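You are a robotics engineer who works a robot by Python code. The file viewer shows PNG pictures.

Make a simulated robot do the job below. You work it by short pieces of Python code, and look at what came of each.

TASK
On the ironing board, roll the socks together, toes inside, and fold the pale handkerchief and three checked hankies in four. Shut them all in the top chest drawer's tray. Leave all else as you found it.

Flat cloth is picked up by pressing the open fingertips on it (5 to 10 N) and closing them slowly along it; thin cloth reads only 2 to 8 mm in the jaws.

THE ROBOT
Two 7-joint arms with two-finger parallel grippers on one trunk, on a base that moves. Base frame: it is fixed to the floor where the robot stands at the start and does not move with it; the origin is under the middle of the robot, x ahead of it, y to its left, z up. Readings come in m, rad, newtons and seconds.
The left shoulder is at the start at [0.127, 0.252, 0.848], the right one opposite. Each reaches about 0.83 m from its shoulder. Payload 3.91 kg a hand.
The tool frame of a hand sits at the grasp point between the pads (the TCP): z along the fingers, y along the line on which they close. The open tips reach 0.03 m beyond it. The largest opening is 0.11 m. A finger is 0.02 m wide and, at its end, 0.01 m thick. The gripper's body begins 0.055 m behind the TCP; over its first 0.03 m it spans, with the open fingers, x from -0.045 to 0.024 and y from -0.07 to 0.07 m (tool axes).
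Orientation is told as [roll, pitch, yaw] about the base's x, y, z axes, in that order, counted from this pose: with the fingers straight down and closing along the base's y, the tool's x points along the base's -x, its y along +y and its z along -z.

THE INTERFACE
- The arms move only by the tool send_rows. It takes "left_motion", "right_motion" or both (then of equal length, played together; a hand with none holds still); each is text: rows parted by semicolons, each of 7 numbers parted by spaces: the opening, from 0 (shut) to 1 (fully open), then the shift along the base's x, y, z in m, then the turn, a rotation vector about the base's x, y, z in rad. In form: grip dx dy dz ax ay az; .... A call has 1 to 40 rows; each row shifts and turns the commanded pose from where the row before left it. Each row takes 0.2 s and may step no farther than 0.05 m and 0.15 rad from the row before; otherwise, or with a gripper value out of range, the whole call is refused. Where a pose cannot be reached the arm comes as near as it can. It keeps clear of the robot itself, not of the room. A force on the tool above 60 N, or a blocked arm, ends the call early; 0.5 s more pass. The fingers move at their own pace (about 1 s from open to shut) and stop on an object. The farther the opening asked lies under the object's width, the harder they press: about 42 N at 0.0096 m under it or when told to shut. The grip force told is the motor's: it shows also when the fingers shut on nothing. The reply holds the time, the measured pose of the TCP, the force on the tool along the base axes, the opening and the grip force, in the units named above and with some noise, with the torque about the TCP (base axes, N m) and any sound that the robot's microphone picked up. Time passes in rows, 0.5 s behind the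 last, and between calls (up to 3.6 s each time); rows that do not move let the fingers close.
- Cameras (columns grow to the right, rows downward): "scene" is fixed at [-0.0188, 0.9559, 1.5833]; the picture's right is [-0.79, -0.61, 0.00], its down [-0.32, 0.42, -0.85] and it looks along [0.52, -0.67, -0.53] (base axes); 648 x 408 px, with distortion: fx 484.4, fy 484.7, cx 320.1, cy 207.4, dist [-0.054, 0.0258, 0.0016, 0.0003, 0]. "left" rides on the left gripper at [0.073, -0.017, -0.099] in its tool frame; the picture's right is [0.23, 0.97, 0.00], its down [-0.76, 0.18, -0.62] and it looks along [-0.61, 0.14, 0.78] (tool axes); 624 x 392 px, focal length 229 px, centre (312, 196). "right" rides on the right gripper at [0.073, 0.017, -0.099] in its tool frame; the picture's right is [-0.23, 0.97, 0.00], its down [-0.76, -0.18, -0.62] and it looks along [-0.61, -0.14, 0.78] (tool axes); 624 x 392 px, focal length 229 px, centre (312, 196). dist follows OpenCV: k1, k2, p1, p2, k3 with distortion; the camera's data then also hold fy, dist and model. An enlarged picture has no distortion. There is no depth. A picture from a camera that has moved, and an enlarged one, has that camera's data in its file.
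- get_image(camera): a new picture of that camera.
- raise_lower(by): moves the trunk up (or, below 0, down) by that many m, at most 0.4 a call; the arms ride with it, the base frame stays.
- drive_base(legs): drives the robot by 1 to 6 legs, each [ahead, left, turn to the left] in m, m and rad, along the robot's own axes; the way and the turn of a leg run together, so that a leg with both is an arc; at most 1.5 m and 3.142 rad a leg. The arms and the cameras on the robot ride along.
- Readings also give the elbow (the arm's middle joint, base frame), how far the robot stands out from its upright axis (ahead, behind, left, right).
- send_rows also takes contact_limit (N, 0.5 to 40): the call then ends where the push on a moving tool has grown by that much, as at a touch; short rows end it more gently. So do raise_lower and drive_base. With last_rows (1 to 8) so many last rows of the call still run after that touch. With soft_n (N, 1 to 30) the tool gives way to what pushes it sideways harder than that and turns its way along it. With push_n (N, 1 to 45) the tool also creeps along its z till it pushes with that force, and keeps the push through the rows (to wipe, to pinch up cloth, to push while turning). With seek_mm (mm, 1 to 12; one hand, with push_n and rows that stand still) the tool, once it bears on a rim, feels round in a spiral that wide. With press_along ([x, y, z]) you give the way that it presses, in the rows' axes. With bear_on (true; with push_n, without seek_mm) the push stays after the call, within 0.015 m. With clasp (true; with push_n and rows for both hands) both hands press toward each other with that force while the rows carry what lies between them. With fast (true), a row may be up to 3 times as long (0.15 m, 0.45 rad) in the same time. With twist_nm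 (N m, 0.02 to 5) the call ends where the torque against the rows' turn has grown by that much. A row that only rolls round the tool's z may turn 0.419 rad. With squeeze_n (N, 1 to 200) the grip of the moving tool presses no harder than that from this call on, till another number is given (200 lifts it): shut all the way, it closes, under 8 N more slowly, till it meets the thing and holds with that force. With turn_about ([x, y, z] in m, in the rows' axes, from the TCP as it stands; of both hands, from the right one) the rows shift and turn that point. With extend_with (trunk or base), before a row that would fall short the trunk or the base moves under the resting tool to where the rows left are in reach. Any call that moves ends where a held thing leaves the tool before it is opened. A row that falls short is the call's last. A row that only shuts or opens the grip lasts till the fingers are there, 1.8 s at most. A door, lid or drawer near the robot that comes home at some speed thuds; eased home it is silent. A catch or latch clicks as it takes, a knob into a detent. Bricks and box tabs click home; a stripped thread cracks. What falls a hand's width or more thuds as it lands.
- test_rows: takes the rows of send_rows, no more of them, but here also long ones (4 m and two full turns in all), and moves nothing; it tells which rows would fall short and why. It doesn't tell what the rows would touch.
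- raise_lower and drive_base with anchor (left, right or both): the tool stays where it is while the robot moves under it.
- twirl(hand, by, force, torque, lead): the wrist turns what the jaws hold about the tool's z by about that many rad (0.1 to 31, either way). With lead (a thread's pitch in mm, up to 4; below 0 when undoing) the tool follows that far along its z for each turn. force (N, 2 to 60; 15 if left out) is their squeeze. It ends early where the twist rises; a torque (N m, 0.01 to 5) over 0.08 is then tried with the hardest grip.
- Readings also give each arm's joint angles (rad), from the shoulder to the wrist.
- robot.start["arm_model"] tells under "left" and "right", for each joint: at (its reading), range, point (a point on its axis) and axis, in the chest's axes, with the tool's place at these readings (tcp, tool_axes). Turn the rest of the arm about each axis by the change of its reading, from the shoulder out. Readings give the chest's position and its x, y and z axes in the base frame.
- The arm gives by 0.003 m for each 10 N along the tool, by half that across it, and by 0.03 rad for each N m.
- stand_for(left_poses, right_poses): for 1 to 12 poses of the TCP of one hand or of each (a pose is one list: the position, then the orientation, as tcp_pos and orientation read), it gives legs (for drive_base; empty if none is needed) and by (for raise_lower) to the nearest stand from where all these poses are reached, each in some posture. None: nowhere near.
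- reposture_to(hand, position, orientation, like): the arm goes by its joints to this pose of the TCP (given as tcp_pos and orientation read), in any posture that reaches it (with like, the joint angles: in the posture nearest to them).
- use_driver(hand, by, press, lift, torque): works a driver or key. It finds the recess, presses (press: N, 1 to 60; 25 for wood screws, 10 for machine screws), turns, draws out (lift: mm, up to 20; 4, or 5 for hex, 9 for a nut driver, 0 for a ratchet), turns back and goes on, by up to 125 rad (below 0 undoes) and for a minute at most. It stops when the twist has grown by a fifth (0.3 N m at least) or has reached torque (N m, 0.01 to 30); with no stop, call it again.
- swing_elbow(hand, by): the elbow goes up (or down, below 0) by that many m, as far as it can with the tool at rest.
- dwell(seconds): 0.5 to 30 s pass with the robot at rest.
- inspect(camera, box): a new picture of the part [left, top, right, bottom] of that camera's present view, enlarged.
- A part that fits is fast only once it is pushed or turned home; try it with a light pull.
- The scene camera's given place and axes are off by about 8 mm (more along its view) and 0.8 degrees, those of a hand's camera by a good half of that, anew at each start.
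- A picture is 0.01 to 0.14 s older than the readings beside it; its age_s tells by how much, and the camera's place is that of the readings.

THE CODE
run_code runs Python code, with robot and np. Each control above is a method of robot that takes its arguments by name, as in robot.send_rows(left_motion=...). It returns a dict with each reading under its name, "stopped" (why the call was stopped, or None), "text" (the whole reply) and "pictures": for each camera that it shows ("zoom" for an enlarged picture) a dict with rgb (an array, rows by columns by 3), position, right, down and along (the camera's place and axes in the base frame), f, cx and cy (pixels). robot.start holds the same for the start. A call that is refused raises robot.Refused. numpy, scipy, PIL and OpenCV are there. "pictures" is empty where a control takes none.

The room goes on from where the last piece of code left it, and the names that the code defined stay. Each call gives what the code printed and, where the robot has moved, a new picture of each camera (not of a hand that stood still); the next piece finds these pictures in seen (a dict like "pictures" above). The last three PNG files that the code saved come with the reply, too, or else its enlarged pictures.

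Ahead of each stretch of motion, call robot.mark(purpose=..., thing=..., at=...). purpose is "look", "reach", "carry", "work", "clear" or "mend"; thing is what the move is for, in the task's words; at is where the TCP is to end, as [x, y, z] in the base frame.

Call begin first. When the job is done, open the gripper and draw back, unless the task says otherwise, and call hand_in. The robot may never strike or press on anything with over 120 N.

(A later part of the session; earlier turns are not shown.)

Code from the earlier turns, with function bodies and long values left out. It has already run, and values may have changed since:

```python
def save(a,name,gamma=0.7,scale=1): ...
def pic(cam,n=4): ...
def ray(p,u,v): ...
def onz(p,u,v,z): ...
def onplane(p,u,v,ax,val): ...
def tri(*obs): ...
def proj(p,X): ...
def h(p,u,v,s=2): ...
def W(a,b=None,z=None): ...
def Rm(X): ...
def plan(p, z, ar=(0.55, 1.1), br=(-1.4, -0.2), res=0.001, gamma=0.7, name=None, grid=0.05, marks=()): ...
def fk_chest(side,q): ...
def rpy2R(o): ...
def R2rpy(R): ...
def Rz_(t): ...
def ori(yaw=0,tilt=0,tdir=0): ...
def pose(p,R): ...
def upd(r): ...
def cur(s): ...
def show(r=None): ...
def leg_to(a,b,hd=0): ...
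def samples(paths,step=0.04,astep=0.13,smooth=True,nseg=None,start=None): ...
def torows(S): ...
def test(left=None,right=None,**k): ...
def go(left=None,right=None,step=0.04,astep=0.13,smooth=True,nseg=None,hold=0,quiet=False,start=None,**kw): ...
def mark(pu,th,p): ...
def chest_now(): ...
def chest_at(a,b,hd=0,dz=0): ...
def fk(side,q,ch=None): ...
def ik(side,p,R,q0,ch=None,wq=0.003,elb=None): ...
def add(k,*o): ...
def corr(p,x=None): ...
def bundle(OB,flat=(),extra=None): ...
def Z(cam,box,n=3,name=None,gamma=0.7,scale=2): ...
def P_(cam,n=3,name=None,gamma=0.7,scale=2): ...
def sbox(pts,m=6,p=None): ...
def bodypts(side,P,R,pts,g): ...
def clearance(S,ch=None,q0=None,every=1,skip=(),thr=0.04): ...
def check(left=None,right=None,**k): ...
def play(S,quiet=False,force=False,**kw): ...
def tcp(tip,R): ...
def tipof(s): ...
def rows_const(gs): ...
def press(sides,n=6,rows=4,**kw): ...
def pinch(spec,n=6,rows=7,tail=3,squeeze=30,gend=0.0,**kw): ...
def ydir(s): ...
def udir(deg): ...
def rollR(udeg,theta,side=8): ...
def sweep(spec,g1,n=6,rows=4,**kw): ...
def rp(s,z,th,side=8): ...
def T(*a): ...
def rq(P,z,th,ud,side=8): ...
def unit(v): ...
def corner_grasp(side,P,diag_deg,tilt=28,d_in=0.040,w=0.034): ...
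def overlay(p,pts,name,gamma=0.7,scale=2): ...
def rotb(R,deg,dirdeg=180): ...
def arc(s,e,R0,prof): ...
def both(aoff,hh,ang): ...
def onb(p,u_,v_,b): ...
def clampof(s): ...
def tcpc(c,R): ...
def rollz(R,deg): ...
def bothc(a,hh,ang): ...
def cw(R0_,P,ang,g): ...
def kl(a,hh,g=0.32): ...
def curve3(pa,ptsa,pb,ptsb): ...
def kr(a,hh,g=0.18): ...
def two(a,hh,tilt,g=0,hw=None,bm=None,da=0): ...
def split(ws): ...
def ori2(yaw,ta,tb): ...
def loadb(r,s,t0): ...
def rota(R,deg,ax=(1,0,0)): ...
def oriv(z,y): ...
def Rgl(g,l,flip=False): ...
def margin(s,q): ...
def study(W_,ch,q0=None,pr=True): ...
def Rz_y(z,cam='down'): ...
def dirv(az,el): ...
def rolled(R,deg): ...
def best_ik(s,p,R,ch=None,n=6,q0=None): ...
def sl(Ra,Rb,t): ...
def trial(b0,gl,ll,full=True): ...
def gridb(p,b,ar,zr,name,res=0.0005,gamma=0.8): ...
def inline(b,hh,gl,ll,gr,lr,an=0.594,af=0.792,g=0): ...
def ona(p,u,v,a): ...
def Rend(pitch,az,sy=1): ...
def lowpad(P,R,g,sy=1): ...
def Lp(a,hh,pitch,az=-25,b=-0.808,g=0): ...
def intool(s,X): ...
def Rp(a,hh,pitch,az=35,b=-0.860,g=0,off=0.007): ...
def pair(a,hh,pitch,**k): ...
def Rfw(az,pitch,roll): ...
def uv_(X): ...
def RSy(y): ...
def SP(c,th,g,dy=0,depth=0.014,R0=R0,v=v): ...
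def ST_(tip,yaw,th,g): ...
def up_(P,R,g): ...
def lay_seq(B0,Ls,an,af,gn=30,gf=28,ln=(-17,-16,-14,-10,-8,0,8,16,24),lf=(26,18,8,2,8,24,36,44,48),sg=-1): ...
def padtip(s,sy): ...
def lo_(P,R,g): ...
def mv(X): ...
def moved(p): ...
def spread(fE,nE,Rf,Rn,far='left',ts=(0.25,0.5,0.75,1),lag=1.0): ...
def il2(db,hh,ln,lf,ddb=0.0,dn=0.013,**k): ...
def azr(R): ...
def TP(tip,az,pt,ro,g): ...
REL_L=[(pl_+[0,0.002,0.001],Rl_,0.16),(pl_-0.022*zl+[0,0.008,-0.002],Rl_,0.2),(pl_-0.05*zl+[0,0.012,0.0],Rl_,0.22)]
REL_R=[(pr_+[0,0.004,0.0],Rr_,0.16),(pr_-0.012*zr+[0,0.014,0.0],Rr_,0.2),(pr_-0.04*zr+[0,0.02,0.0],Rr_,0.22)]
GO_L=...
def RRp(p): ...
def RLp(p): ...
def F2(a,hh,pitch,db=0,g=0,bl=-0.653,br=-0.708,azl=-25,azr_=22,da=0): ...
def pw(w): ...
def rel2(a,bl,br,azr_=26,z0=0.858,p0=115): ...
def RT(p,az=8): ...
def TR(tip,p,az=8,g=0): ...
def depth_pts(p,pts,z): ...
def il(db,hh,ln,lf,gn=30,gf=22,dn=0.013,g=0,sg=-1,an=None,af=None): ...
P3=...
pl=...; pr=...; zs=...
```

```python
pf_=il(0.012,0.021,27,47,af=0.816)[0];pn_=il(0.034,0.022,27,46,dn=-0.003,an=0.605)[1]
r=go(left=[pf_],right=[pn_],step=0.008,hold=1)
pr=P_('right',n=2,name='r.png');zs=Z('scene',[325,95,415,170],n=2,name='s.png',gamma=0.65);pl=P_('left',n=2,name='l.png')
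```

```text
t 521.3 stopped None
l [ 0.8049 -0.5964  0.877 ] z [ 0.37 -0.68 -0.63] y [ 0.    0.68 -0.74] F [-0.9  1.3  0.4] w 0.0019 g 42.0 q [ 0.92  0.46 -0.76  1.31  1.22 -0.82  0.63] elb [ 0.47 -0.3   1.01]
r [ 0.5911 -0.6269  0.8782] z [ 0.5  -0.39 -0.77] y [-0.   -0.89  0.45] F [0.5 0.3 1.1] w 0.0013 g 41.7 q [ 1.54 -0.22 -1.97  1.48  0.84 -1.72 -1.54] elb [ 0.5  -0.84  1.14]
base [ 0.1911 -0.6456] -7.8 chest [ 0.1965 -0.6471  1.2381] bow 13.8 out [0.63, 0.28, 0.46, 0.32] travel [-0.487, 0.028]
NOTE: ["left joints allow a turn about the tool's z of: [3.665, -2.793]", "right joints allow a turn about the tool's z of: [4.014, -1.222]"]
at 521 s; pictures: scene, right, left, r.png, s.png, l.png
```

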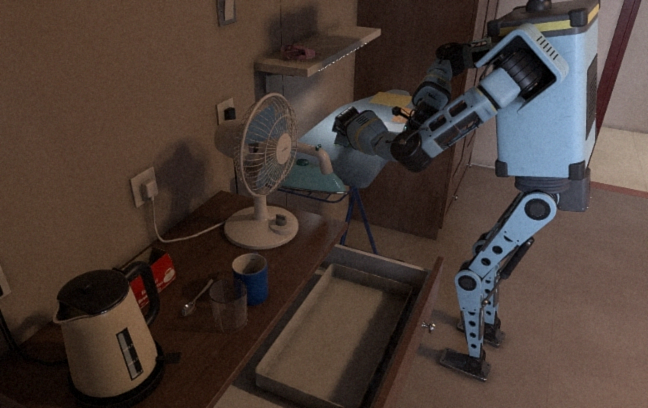

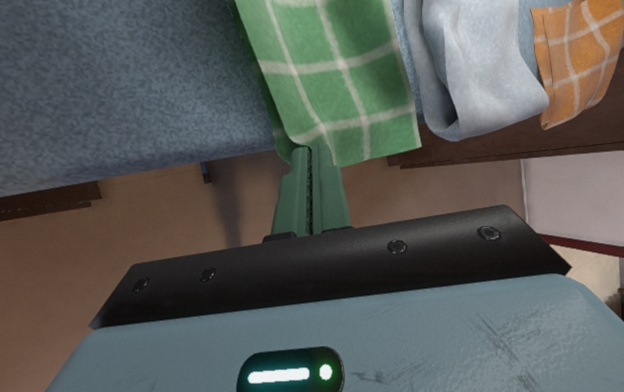

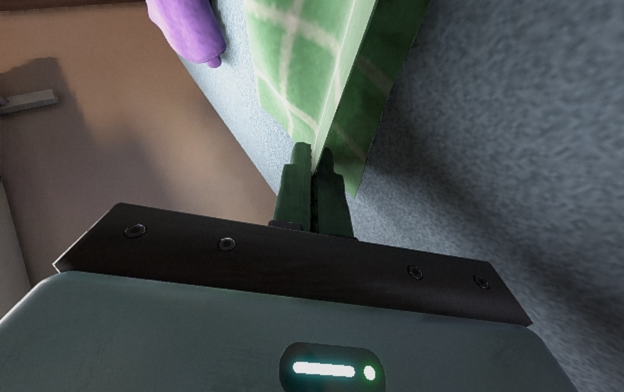

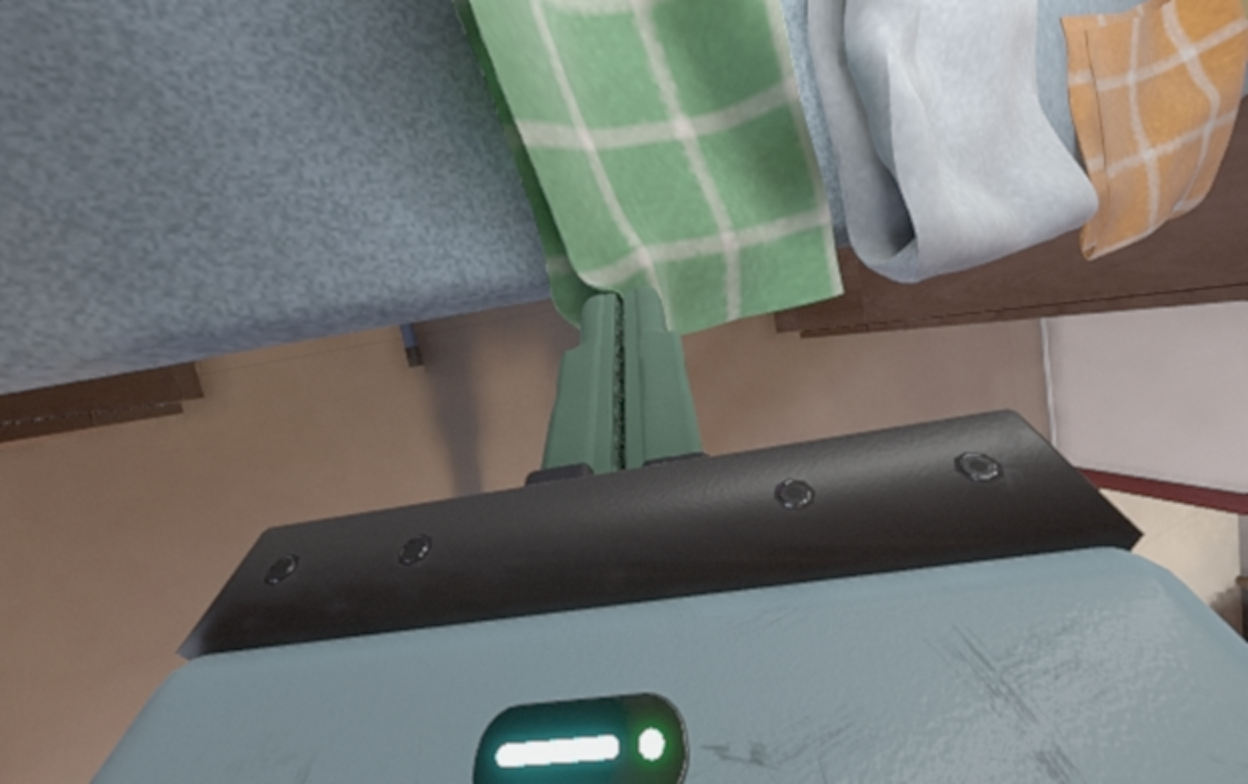

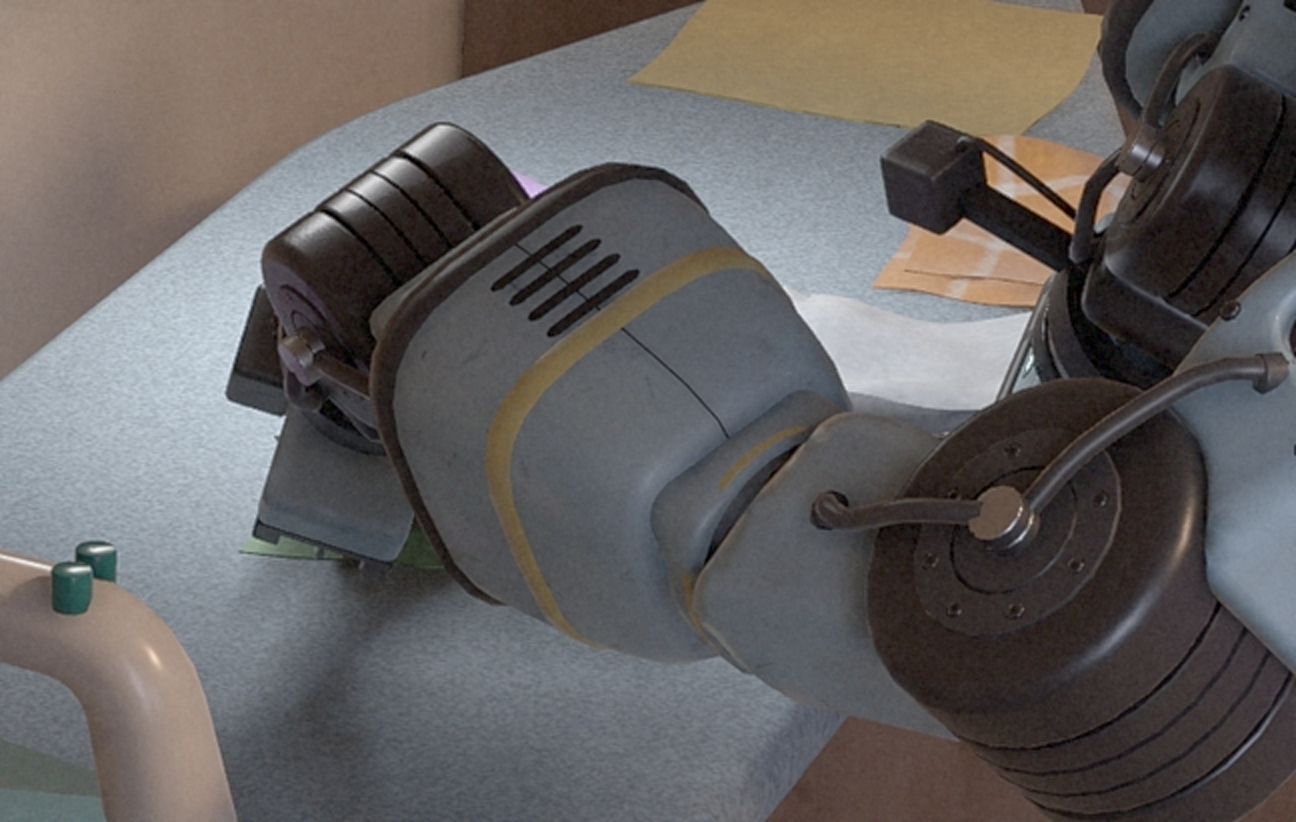

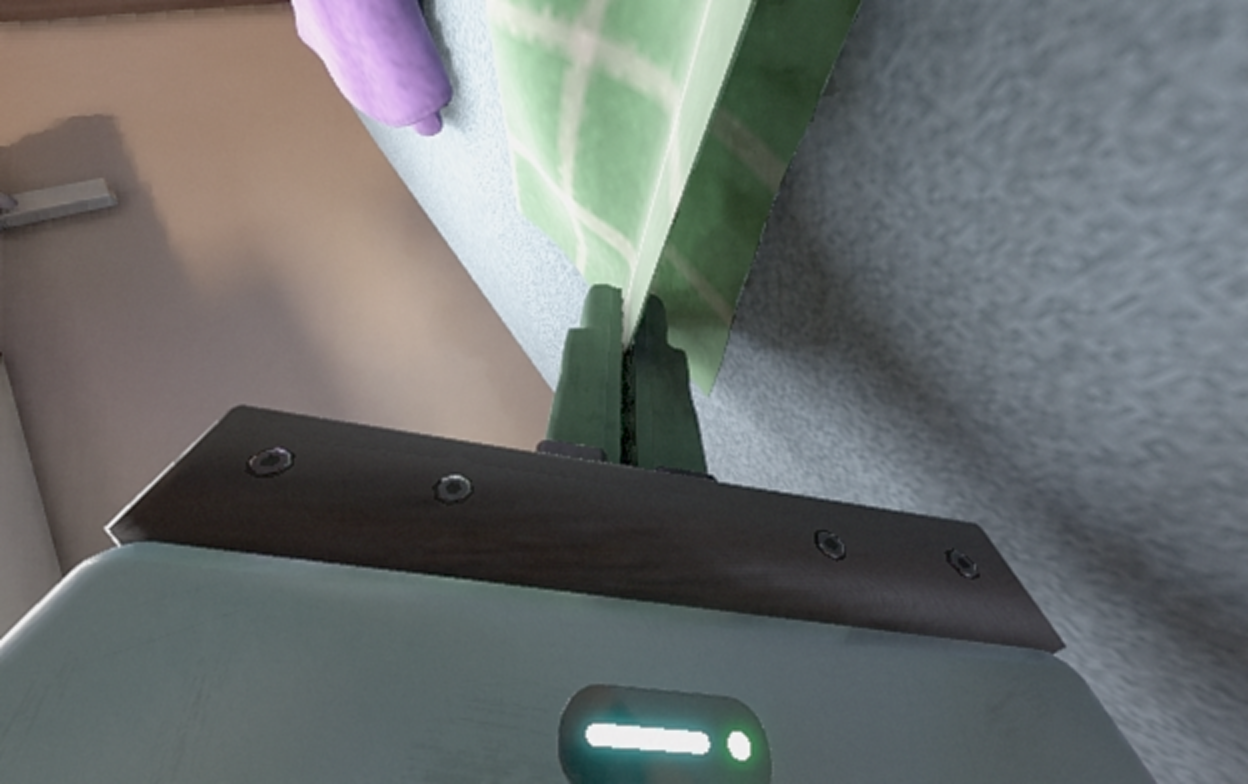

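```python
def rel1():
    out={}
    for s,ds in (('left',[(0.001,0.002,0.002,0.16),(-0.007,0.023,0.013,0.2),(-0.018,0.045,0.033,0.22)]),('right',[(0,0.002,0.001,0.16),(-0.005,0.017,0.010,0.2),(-0.02,0.034,0.032,0.22)])):
        t_=tipof(s);R=cur(s)[1]
        out[s]=[(tcp(t_+d[:3],R),R,d[3]) for d in map(np.array,ds)]
    return out['left'],out['right']
rl,rr=rel1()
Rr0=cur('right')[1];Re_=RRp(-12)
gr=[(tcp(t_,sl(Rr0,Re_,f_)),sl(Rr0,Re_,f_),g_) for t_,f_,g_ in (([0.57,-0.635,0.895],0.25,0.3),([0.56,-0.68,0.885],0.55,0.35),([0.56,-0.715,0.855],0.82,0.4))]+[lowpad([0.578,-0.727,0.80],Re_,0.45,-1)]
gl=[(GO_L[0][0]+[0,0.012,0],GO_L[0][1],0.3),GO_L[1],GO_L[2],lowpad([0.575,-0.637,0.792],RLp(-12),0.5,1)]
pw(gr)
if check(left=rl+gl,right=rr+gr,step=0.035,astep=0.14):
    mark('clear','green checked hanky',rl[-1][0])
    r=go(left=rl,right=rr,step=0.018,nseg=[3,0,0],quiet=True)
    mark('reach','green checked hanky',gr[-1][0])
    r=go(left=gl,right=gr,step=0.035,astep=0.14)
    pr=P_('right',name='r.png');pl=P_('left',name='l.png');ps=Z('scene',[330,95,430,170],name='s.png')
```

```text
tip [ 0.57  -0.635  0.895] z [ 0.65 -0.03 -0.76] x [ 0.76 -0.1   0.65] g 0.3
tip [ 0.56  -0.68   0.885] z [ 0.81  0.32 -0.49] x [ 0.58 -0.54  0.61] g 0.35
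tip [ 0.56  -0.715  0.855] z [ 0.9   0.43 -0.09] x [ 0.43 -0.83  0.34] g 0.4
tip [ 0.573 -0.727  0.824] z [0.91 0.37 0.19] x [ 0.37 -0.93  0.08] g 0.45
TEST 26 rows: every row is in reach
left ik err 0.0000 q [ 0.17  0.4  -1.02  1.58 -2.04 -0.89  0.6 ] elb [ 0.26 -0.29  0.92]
right ik err 0.0000 q [ 0.98  0.42 -2.11  1.55 -1.37 -1.42  0.65] elb [ 0.37 -1.04  0.99]
hands (0.063, 'cam', 'body', 6)
near: {('left', 'ironbody'): (0.037, 'fore', 0), ('left', 'ironhandle'): (0.023, 'fore', 2), ('left', 'board'): (0.022, 'body', 0)}
t 529.8 stopped None
l [ 0.543  -0.6243  0.8131] z [ 0.89 -0.42  0.19] y [-0.21 -0.    0.98] F [0.1 1.3 0.7] w 0.0544 g 0.1 q [ 0.14  0.38 -0.98  1.57 -2.08 -0.86  0.61] elb [ 0.25 -0.3   0.92]
r [ 0.5454 -0.7384  0.8184] z [0.91 0.37 0.19] y [ 0.21 -0.   -0.98] F [-0.4  0.2  1. ] w 0.0483 g 0.0 q [ 0.96  0.42 -2.09  1.55 -1.39 -1.41  0.64] elb [ 0.36 -1.04  0.99]
base [ 0.1911 -0.6456] -7.8 chest [ 0.1962 -0.6469  1.2384] bow 13.7 out [0.41, 0.28, 0.43, 0.44] travel [-0.487, 0.028]
NOTE: ["left joints allow a turn about the tool's z of: [4.014, -2.443]", "right joints allow a turn about the tool's z of: [2.269, -3.665]"]
at 530 s; pictures: scene, right, left, r.png, l.png, s.png
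```

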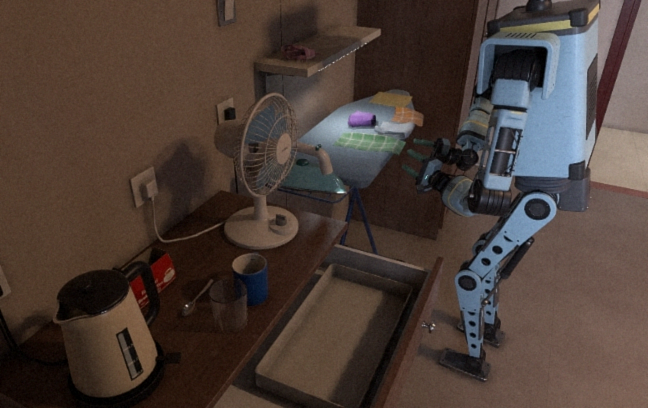

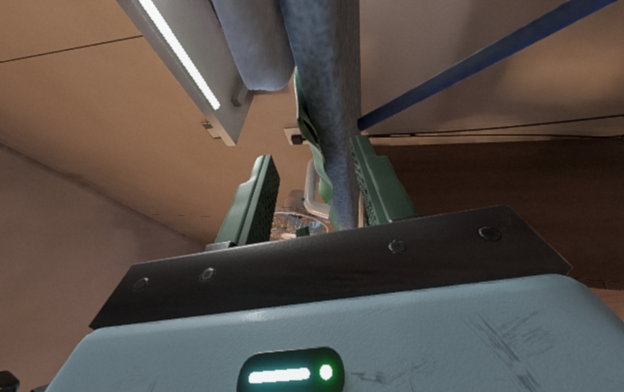

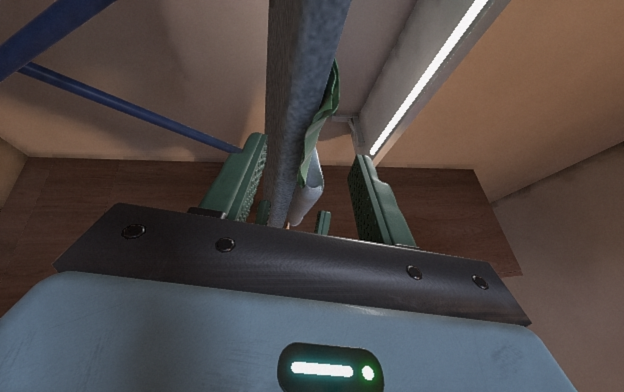

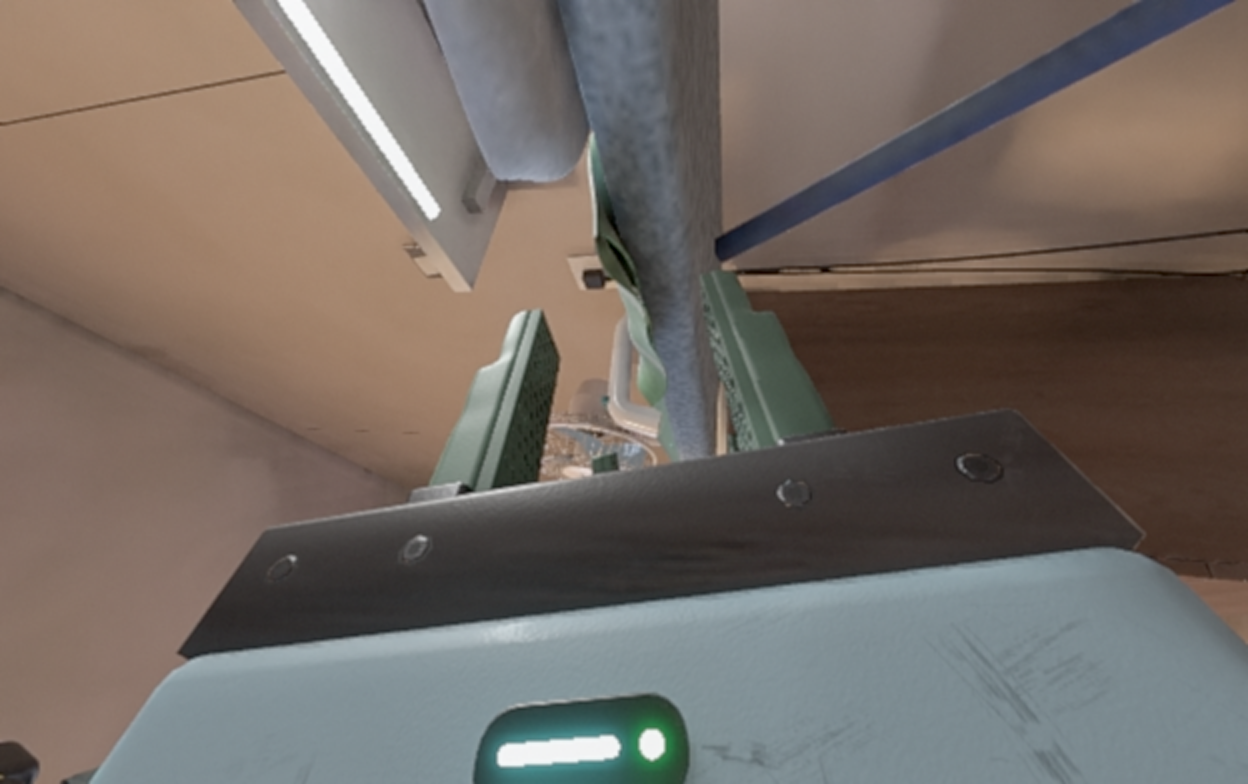

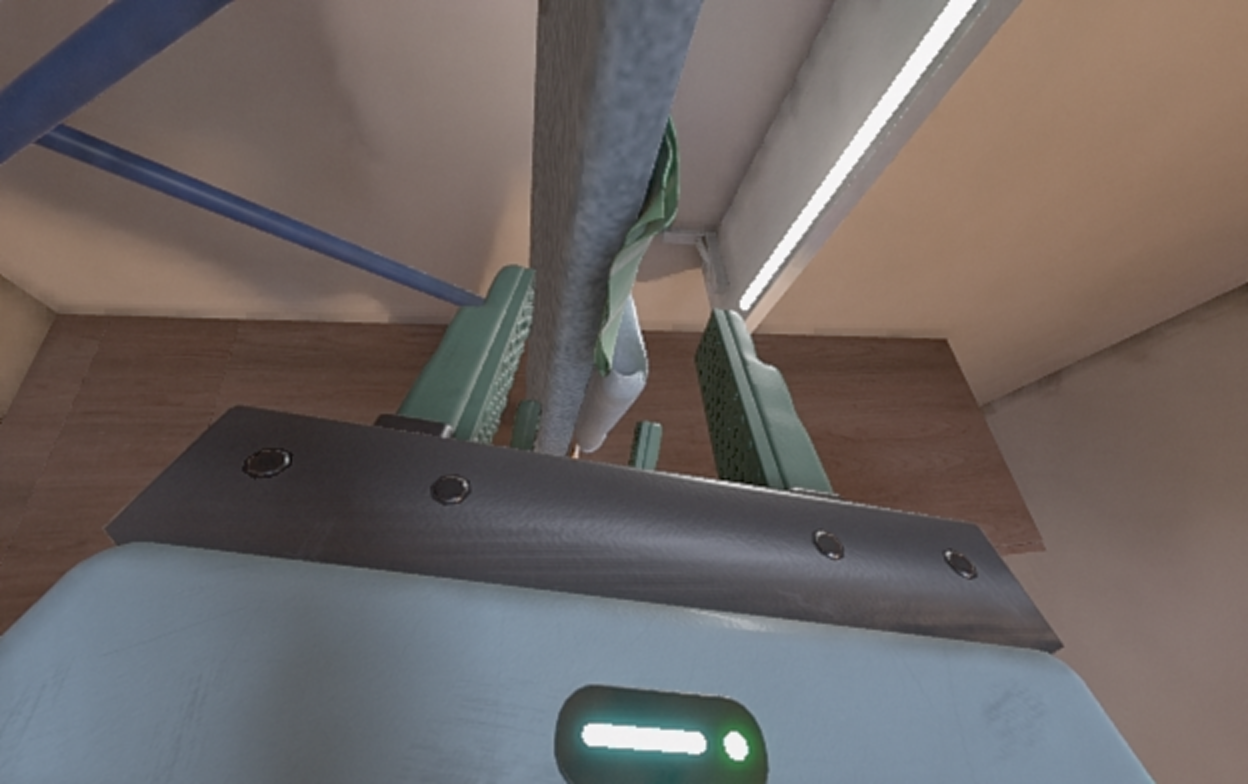

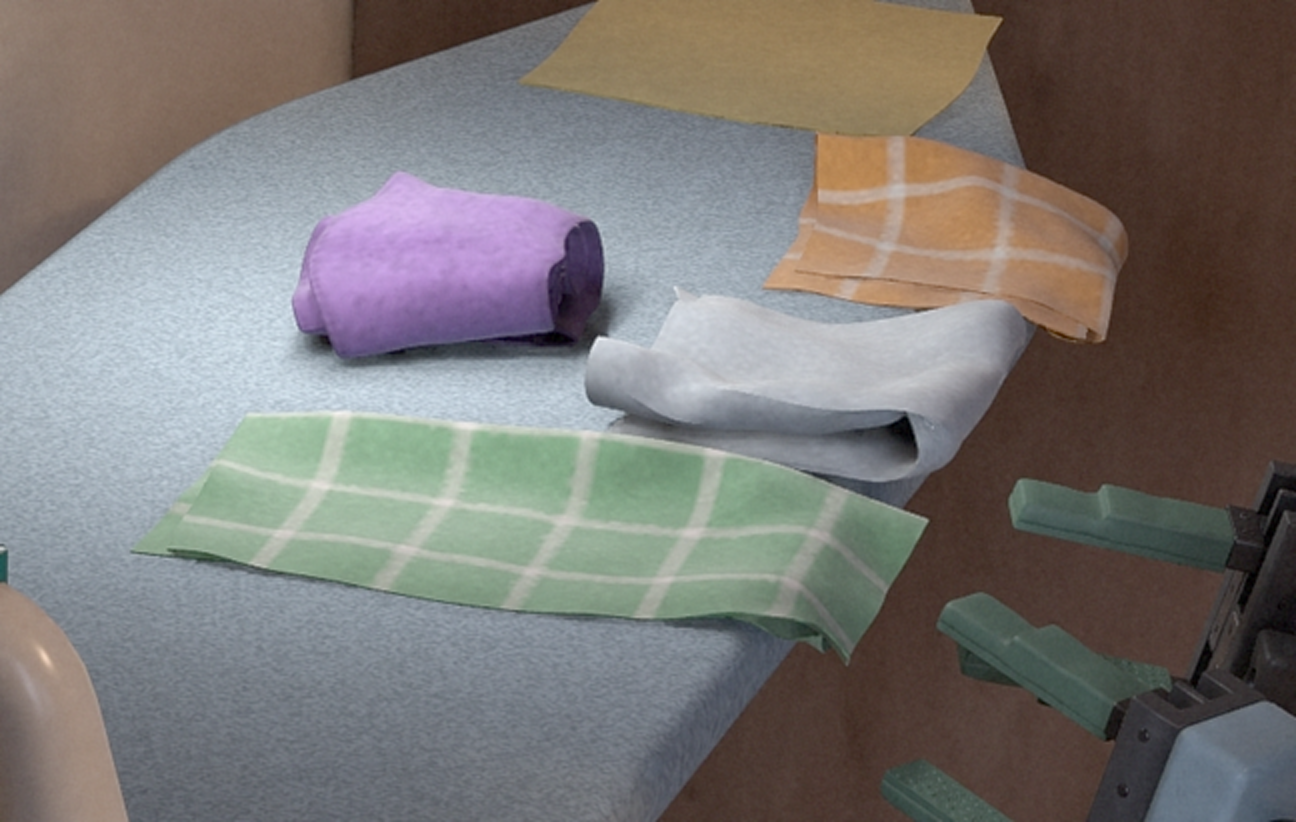

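```python
zl=Z('left',[260,50,400,200],name='l.png',gamma=0.55);zr=Z('right',[260,70,400,210],name='r.png',gamma=0.55);zs=Z('scene',[382,128,414,160],name='s.png',gamma=0.6)
```

```text
at 530 s; pictures: l.png, r.png, s.png
```

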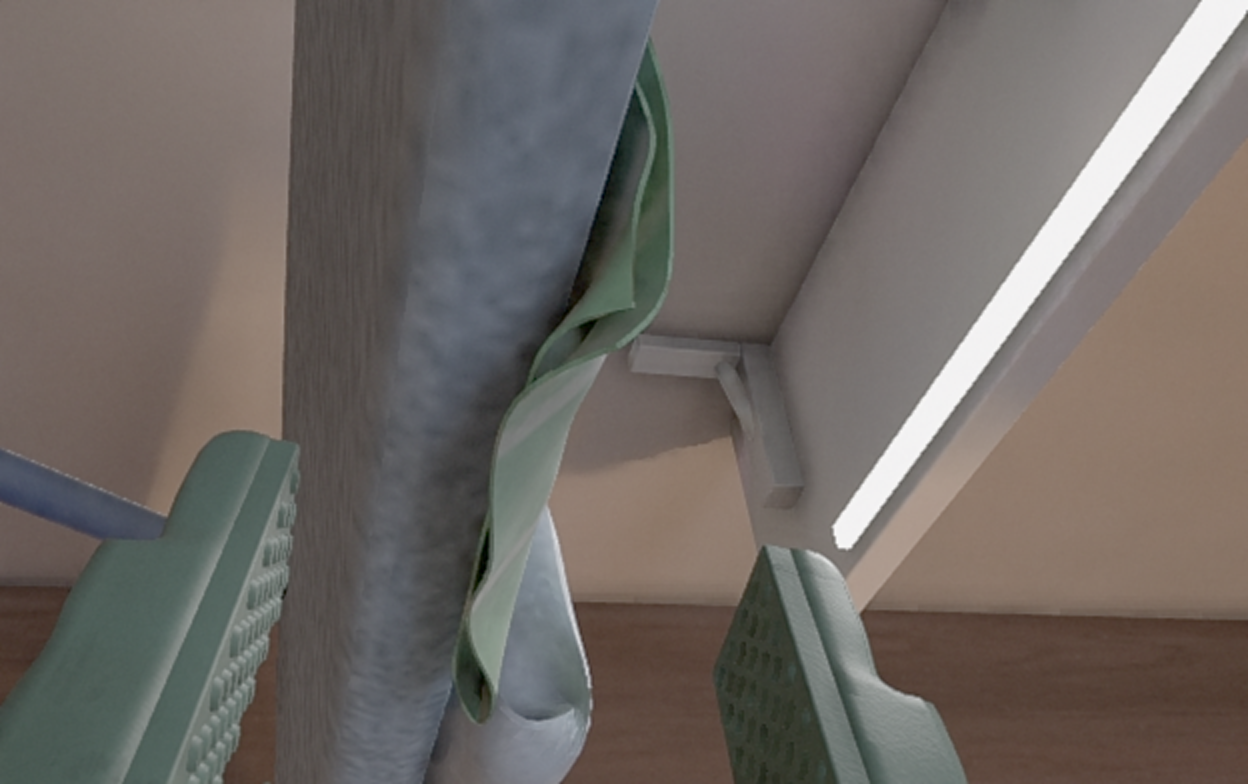

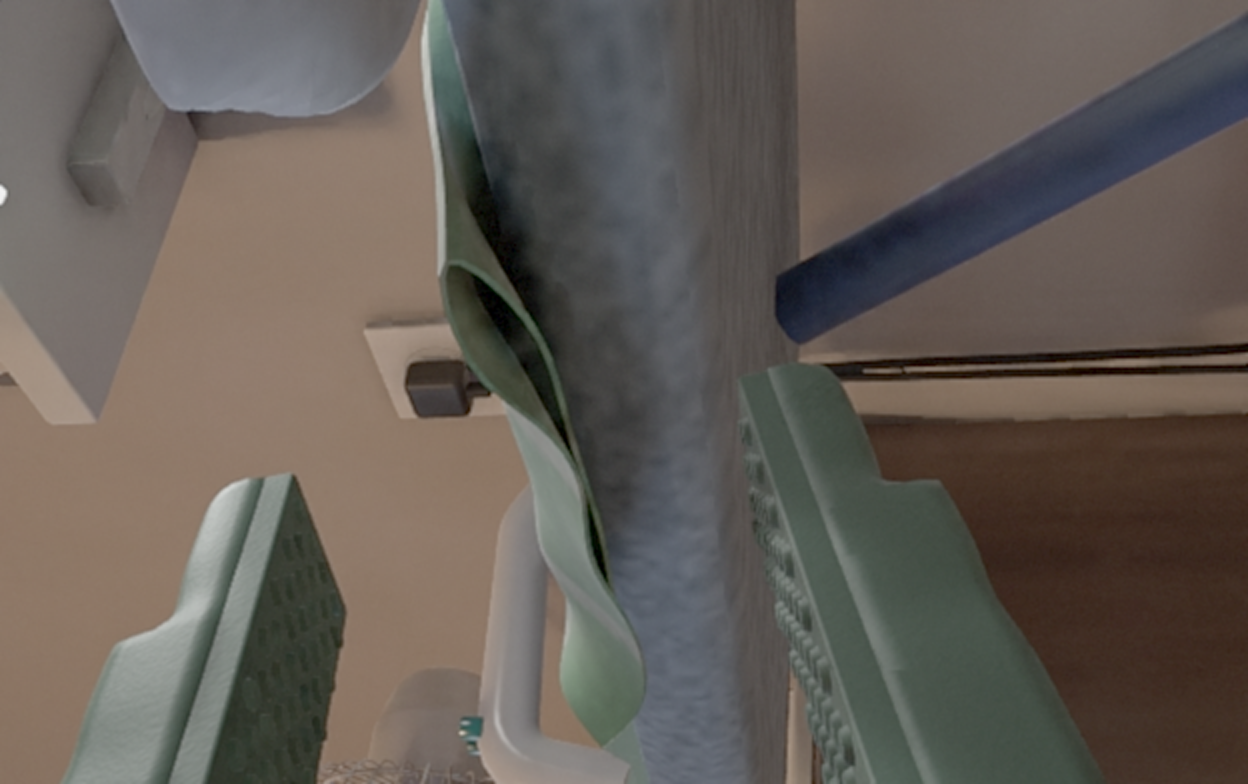

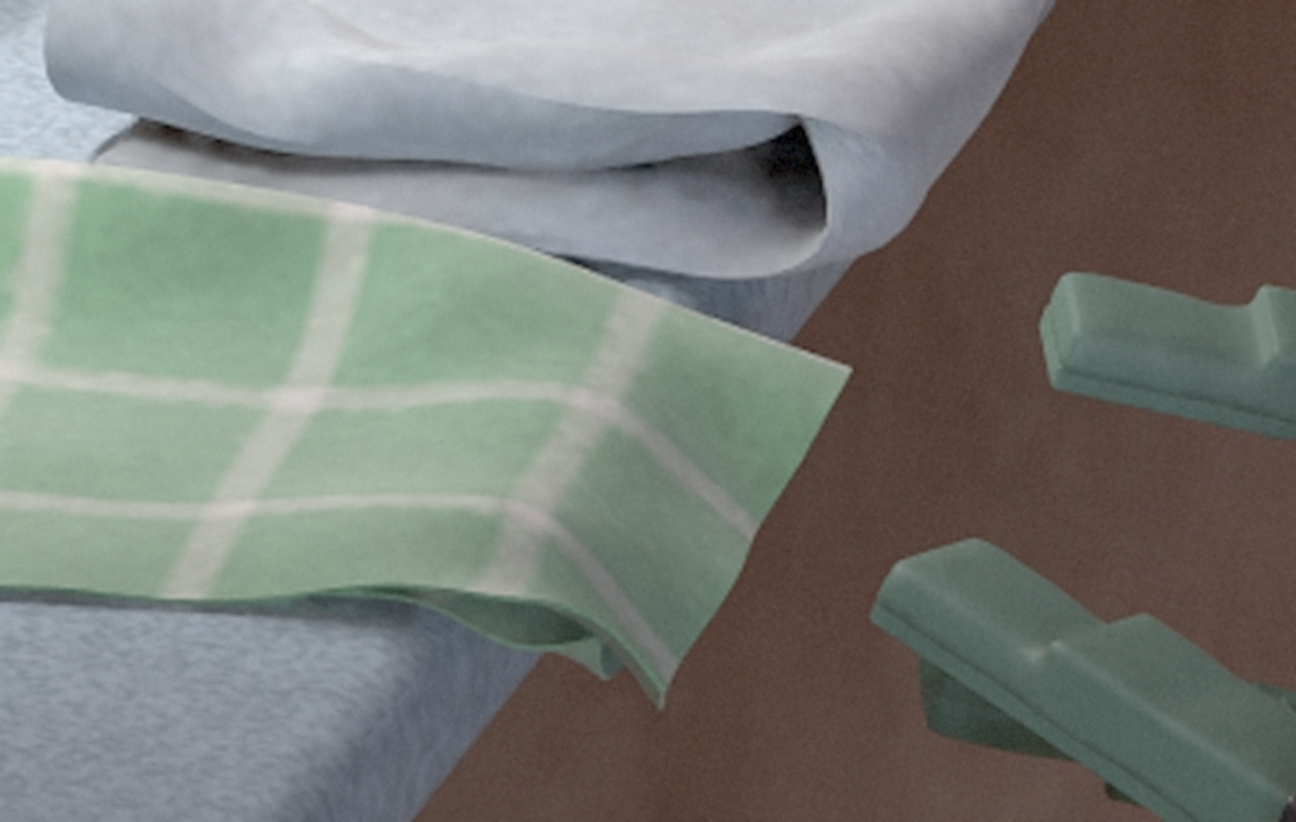

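```python
print('tube end',T(h(zl,482,718),h(zr,447,268),h(zs,850,371)))
print('stripe1',T(h(zl,478,598),h(zr,565,455),h(zs,753,537)))
print('stripe2',T(h(zl,503,430),h(zr,630,640),h(zs,672,678)))
print('top corner',T(h(zl,640,330),h(zr,605,745)))
print('bottom corner',T(h(zl,634,305),h(zs,608,678)), T(h(zl,634,305),h(zs,590,640)))
print('bottom layer near tube',[ona(zr,u/2,v/2,0.607).round(4) for u,v in ((490,280),(545,345),(570,430))])
print('far end',Rm(onz(ps,131/2,551/2,0.834)),Rm(onz(ps,168/2,551/2,0.837)),Rm(onz(ps,246/2,413/2,0.85)))
```

```text
tube end (array([ 0.601 , -0.7365,  0.8316]), [0.0025, 0.0011, 0.0022])
stripe1 (array([ 0.6039, -0.6961,  0.8235]), [0.0026, 0.0034, 0.0041])
stripe2 (array([ 0.6018, -0.649 ,  0.8202]), [0.0029, 0.0035, 0.0035])
top corner (array([ 0.5975, -0.621 ,  0.8312]), [0.0007, 0.0007])
bottom corner (array([ 0.6008, -0.6204,  0.8303]), [0.0004, 0.0004]) (array([ 0.6056, -0.6254,  0.8327]), [0.0009, 0.0009])
bottom layer near tube [array([ 0.607 , -0.7291,  0.83  ]), array([ 0.607 , -0.7175,  0.8254]), array([ 0.607 , -0.7007,  0.8251])]
far end [ 0.8366 -0.5868  0.834 ] [ 0.8227 -0.5862  0.837 ] [ 0.833  -0.6801  0.85  ]
at 530 s; pictures: none, as the robot has not moved
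```

```python
R0=RRp(-2)
w=[lowpad([0.602,-0.720,0.803],RRp(-12),0.42,-1),lowpad([0.6135,-0.716,0.809],RRp(-10),0.38,-1),lowpad([0.6145,-0.716,0.833],R0,0.28,-1)]
mark('reach','green checked hanky',tcp([0.6145,-0.716,0.837],R0))
r=go(right=w,step=0.013,quiet=True)
show()
zr=Z('right',[260,90,400,230],name='r0.png',gamma=0.55)
r=go(right=[lowpad([0.6145,-0.716,0.835],R0,0.12,-1),(tcp([0.6145,-0.716,0.838],R0),R0,0)],hold=3,quiet=True)
mark('work','green checked hanky',tcp([0.606,-0.712,0.868],RRp(12)))
r=go(right=[(tcp([0.611,-0.714,0.853],RRp(5)),RRp(5),0),(tcp([0.606,-0.712,0.868],RRp(12)),RRp(12),0)],step=0.015,hold=1)
zl=Z('left',[270,50,410,200],name='l.png',gamma=0.6);zr=Z('right',[270,120,410,235],name='r.png',gamma=0.6);zs=Z('scene',[380,120,415,162],name='s.png',gamma=0.6)
```

```text
t 531.4 stopped None
l [ 0.5431 -0.6243  0.813 ] z [ 0.89 -0.42  0.19] y [-0.21 -0.    0.98] F [0.3 1.6 0.6] w 0.0544 g 0.0 q [ 0.14  0.38 -0.98  1.57 -2.07 -0.86  0.61] elb [ 0.25 -0.3   0.92]
r [ 0.5861 -0.7262  0.8472] z [0.93 0.37 0.03] y [ 0.03 -0.   -1.  ] F [-0.5  0.   0.9] w 0.0304 g 0.1 q [ 1.08  0.46 -2.02  1.71 -1.15 -1.23  0.56] elb [ 0.38 -1.05  1.02]
base [ 0.1911 -0.6456] -7.8 chest [ 0.1963 -0.647   1.2383] bow 13.8 out [0.44, 0.28, 0.43, 0.45] travel [-0.487, 0.028]
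NOTE: ["right joints allow a turn about the tool's z of: [2.443, -3.84]"]
t 533.7 stopped None
l [ 0.5431 -0.6243  0.8132] z [ 0.89 -0.42  0.19] y [-0.21 -0.    0.98] F [0.2 1.5 0.4] w 0.0544 g 0.0 q [ 0.14  0.38 -0.98  1.57 -2.07 -0.86  0.61] elb [ 0.25 -0.3   0.92]
r [ 0.5781 -0.7235  0.8745] z [ 0.91  0.38 -0.2 ] y [-0.21 -0.   -0.98] F [-0.2 -0.1  0.7] w 0.0022 g 42.1 q [ 1.16  0.53 -1.98  1.96 -0.8  -1.16  0.39] elb [ 0.39 -1.07  1.04]
base [ 0.1911 -0.6456] -7.8 chest [ 0.1963 -0.647   1.2382] bow 13.8 out [0.43, 0.28, 0.43, 0.47] travel [-0.487, 0.028]
NOTE: ["right joints allow a turn about the tool's z of: [4.712, -3.84]"]
at 534 s; pictures: scene, right, l.png, r.png, s.png
```

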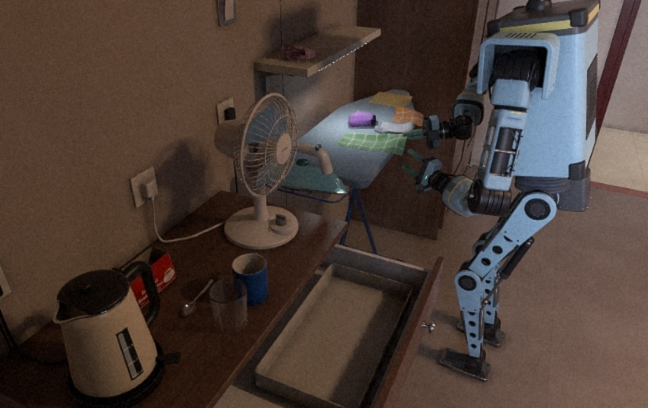

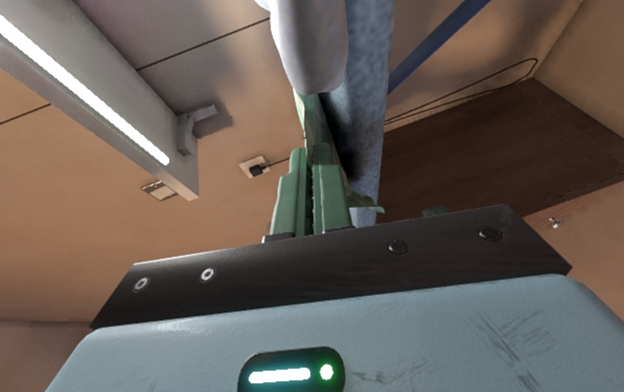

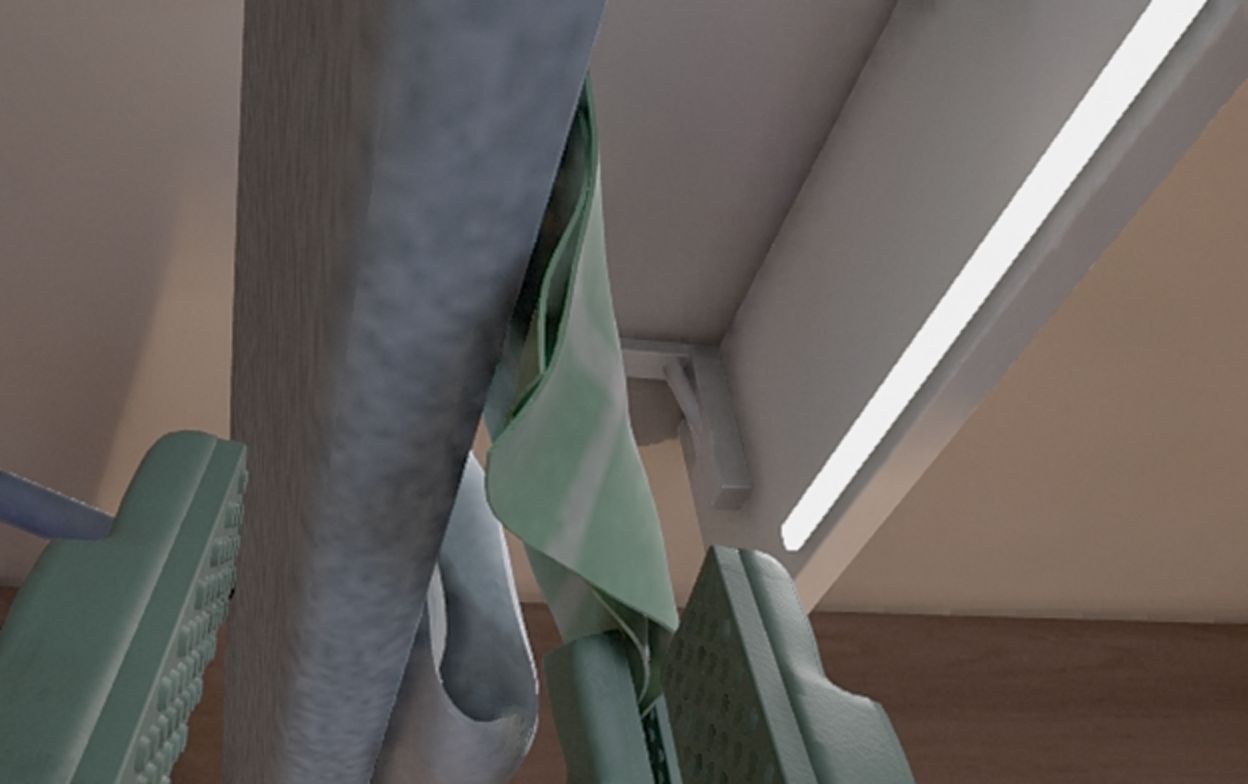

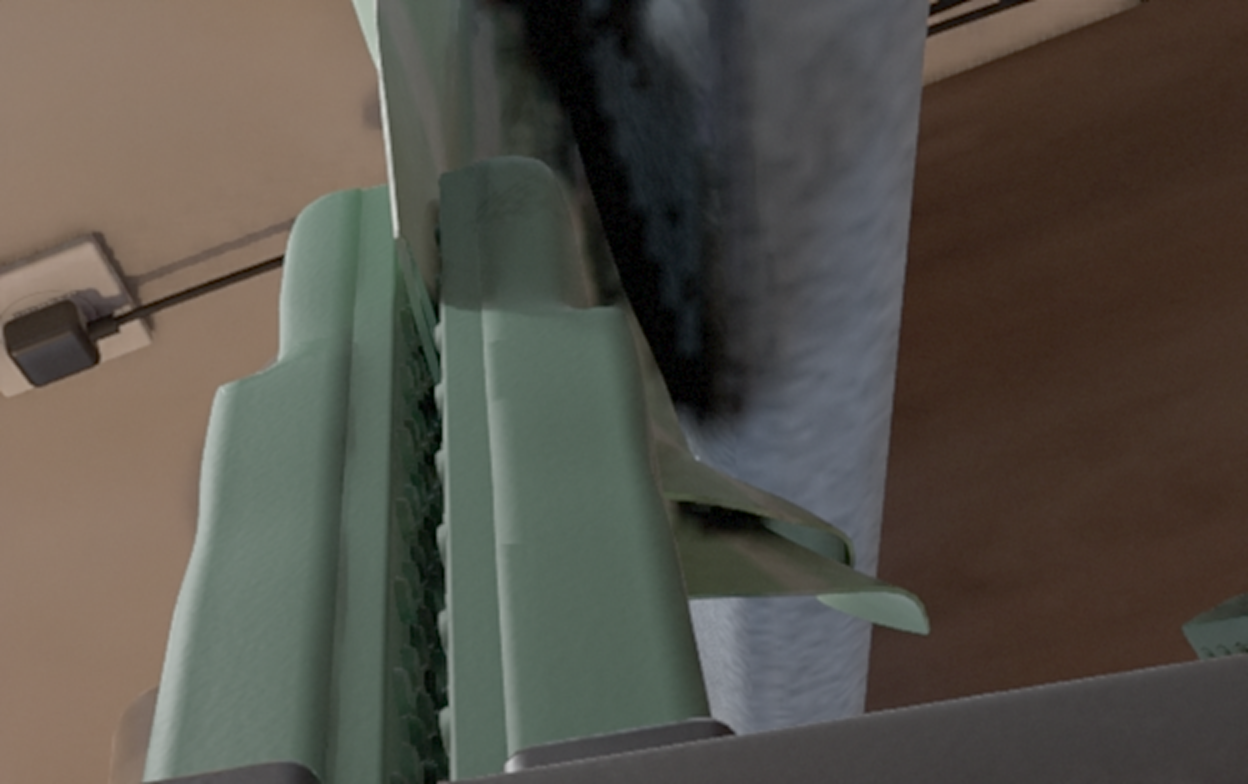

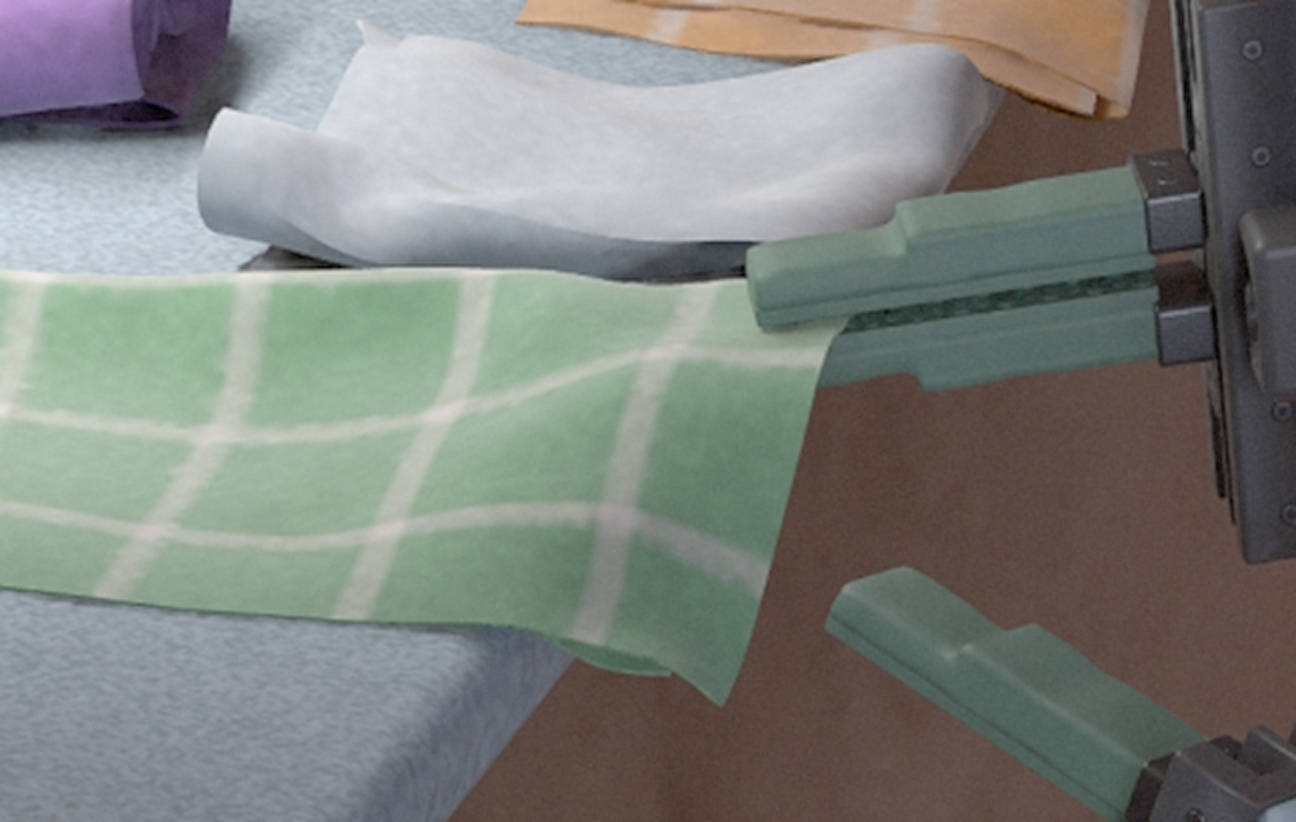

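```python
print('top',T(h(zl,492,447),h(zr,928,631),h(zs,722,705)))
print('bot',T(h(zl,543,372),h(zs,670,674)),T(h(zl,510,418),h(zr,850,555)),T(h(zl,543,372),h(zr,850,565)))
print('top edge',T(h(zl,570,568),h(zs,765,583)))
print('bottom edge in right cam at b=-0.66,-0.645',[onb(zr,u/2,v/2,b_).round(4) for u,v,b_ in ((665,497,-0.67),(760,512,-0.655),(845,540,-0.64))])
```

```text
top (array([ 0.5868, -0.6326,  0.8212]), [0.002, 0.0011, 0.0018])
bot (array([ 0.5956, -0.6281,  0.8272]), [0.0016, 0.0016]) (array([ 0.5987, -0.6382,  0.8263]), [0.0015, 0.0015]) (array([ 0.6002, -0.6311,  0.8272]), [0.0005, 0.0005])
top edge (array([ 0.5858, -0.6558,  0.8368]), [0.0007, 0.0007])
bottom edge in right cam at b=-0.66,-0.645 [array([ 0.5987, -0.67  ,  0.8504]), array([ 0.6003, -0.655 ,  0.8388]), array([ 0.5997, -0.64  ,  0.8279])]
at 534 s; pictures: none, as the robot has not moved
```

```python
Lw=[lowpad([0.595,-0.642,0.802],RLp(-9),0.5,1),lowpad([0.609,-0.648,0.812],RLp(-4),0.42,1),lowpad([0.610,-0.648,0.842],RLp(2),0.27,1)]
Rw=[(tcp([0.602,-0.712,0.869],RRp(12)),RRp(12),0),(tcp([0.598,-0.712,0.870],RRp(12)),RRp(12),0),(tcp([0.598,-0.712,0.870],RRp(12)),RRp(12),0)]
mark('reach','green checked hanky',Lw[-1][0])
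r=go(left=Lw,right=Rw,step=0.013,hold=1)
zl=Z('left',[250,80,400,230],name='l.png',gamma=0.6);zr=Z('right',[270,120,410,235],name='r.png',gamma=0.6);zs=Z('scene',[380,120,415,162],name='s.png',gamma=0.6)
```

```text
t 535.3 stopped None
l [ 0.5834 -0.6352  0.858 ] z [ 0.91 -0.42 -0.03] y [0.03 0.   1.  ] F [-0.2  1.5  0.1] w 0.0301 g 0.1 q [ 0.05  0.3  -0.73  1.85 -1.54 -0.47  0.09] elb [ 0.22 -0.32  0.91]
r [ 0.5713 -0.7233  0.8754] z [ 0.91  0.38 -0.19] y [-0.2   0.   -0.98] F [-0.  -0.5  1. ] w 0.0022 g 42.4 q [ 1.15  0.54 -1.98  1.98 -0.82 -1.17  0.39] elb [ 0.39 -1.07  1.04]
base [ 0.1911 -0.6456] -7.8 chest [ 0.1963 -0.6471  1.2382] bow 13.8 out [0.42, 0.28, 0.4, 0.47] travel [-0.487, 0.028]
NOTE: ["left joints allow a turn about the tool's z of: [3.142, -2.793]", "right joints allow a turn about the tool's z of: [4.712, -3.84]"]
at 536 s; pictures: scene, right, left, l.png, r.png, s.png
```

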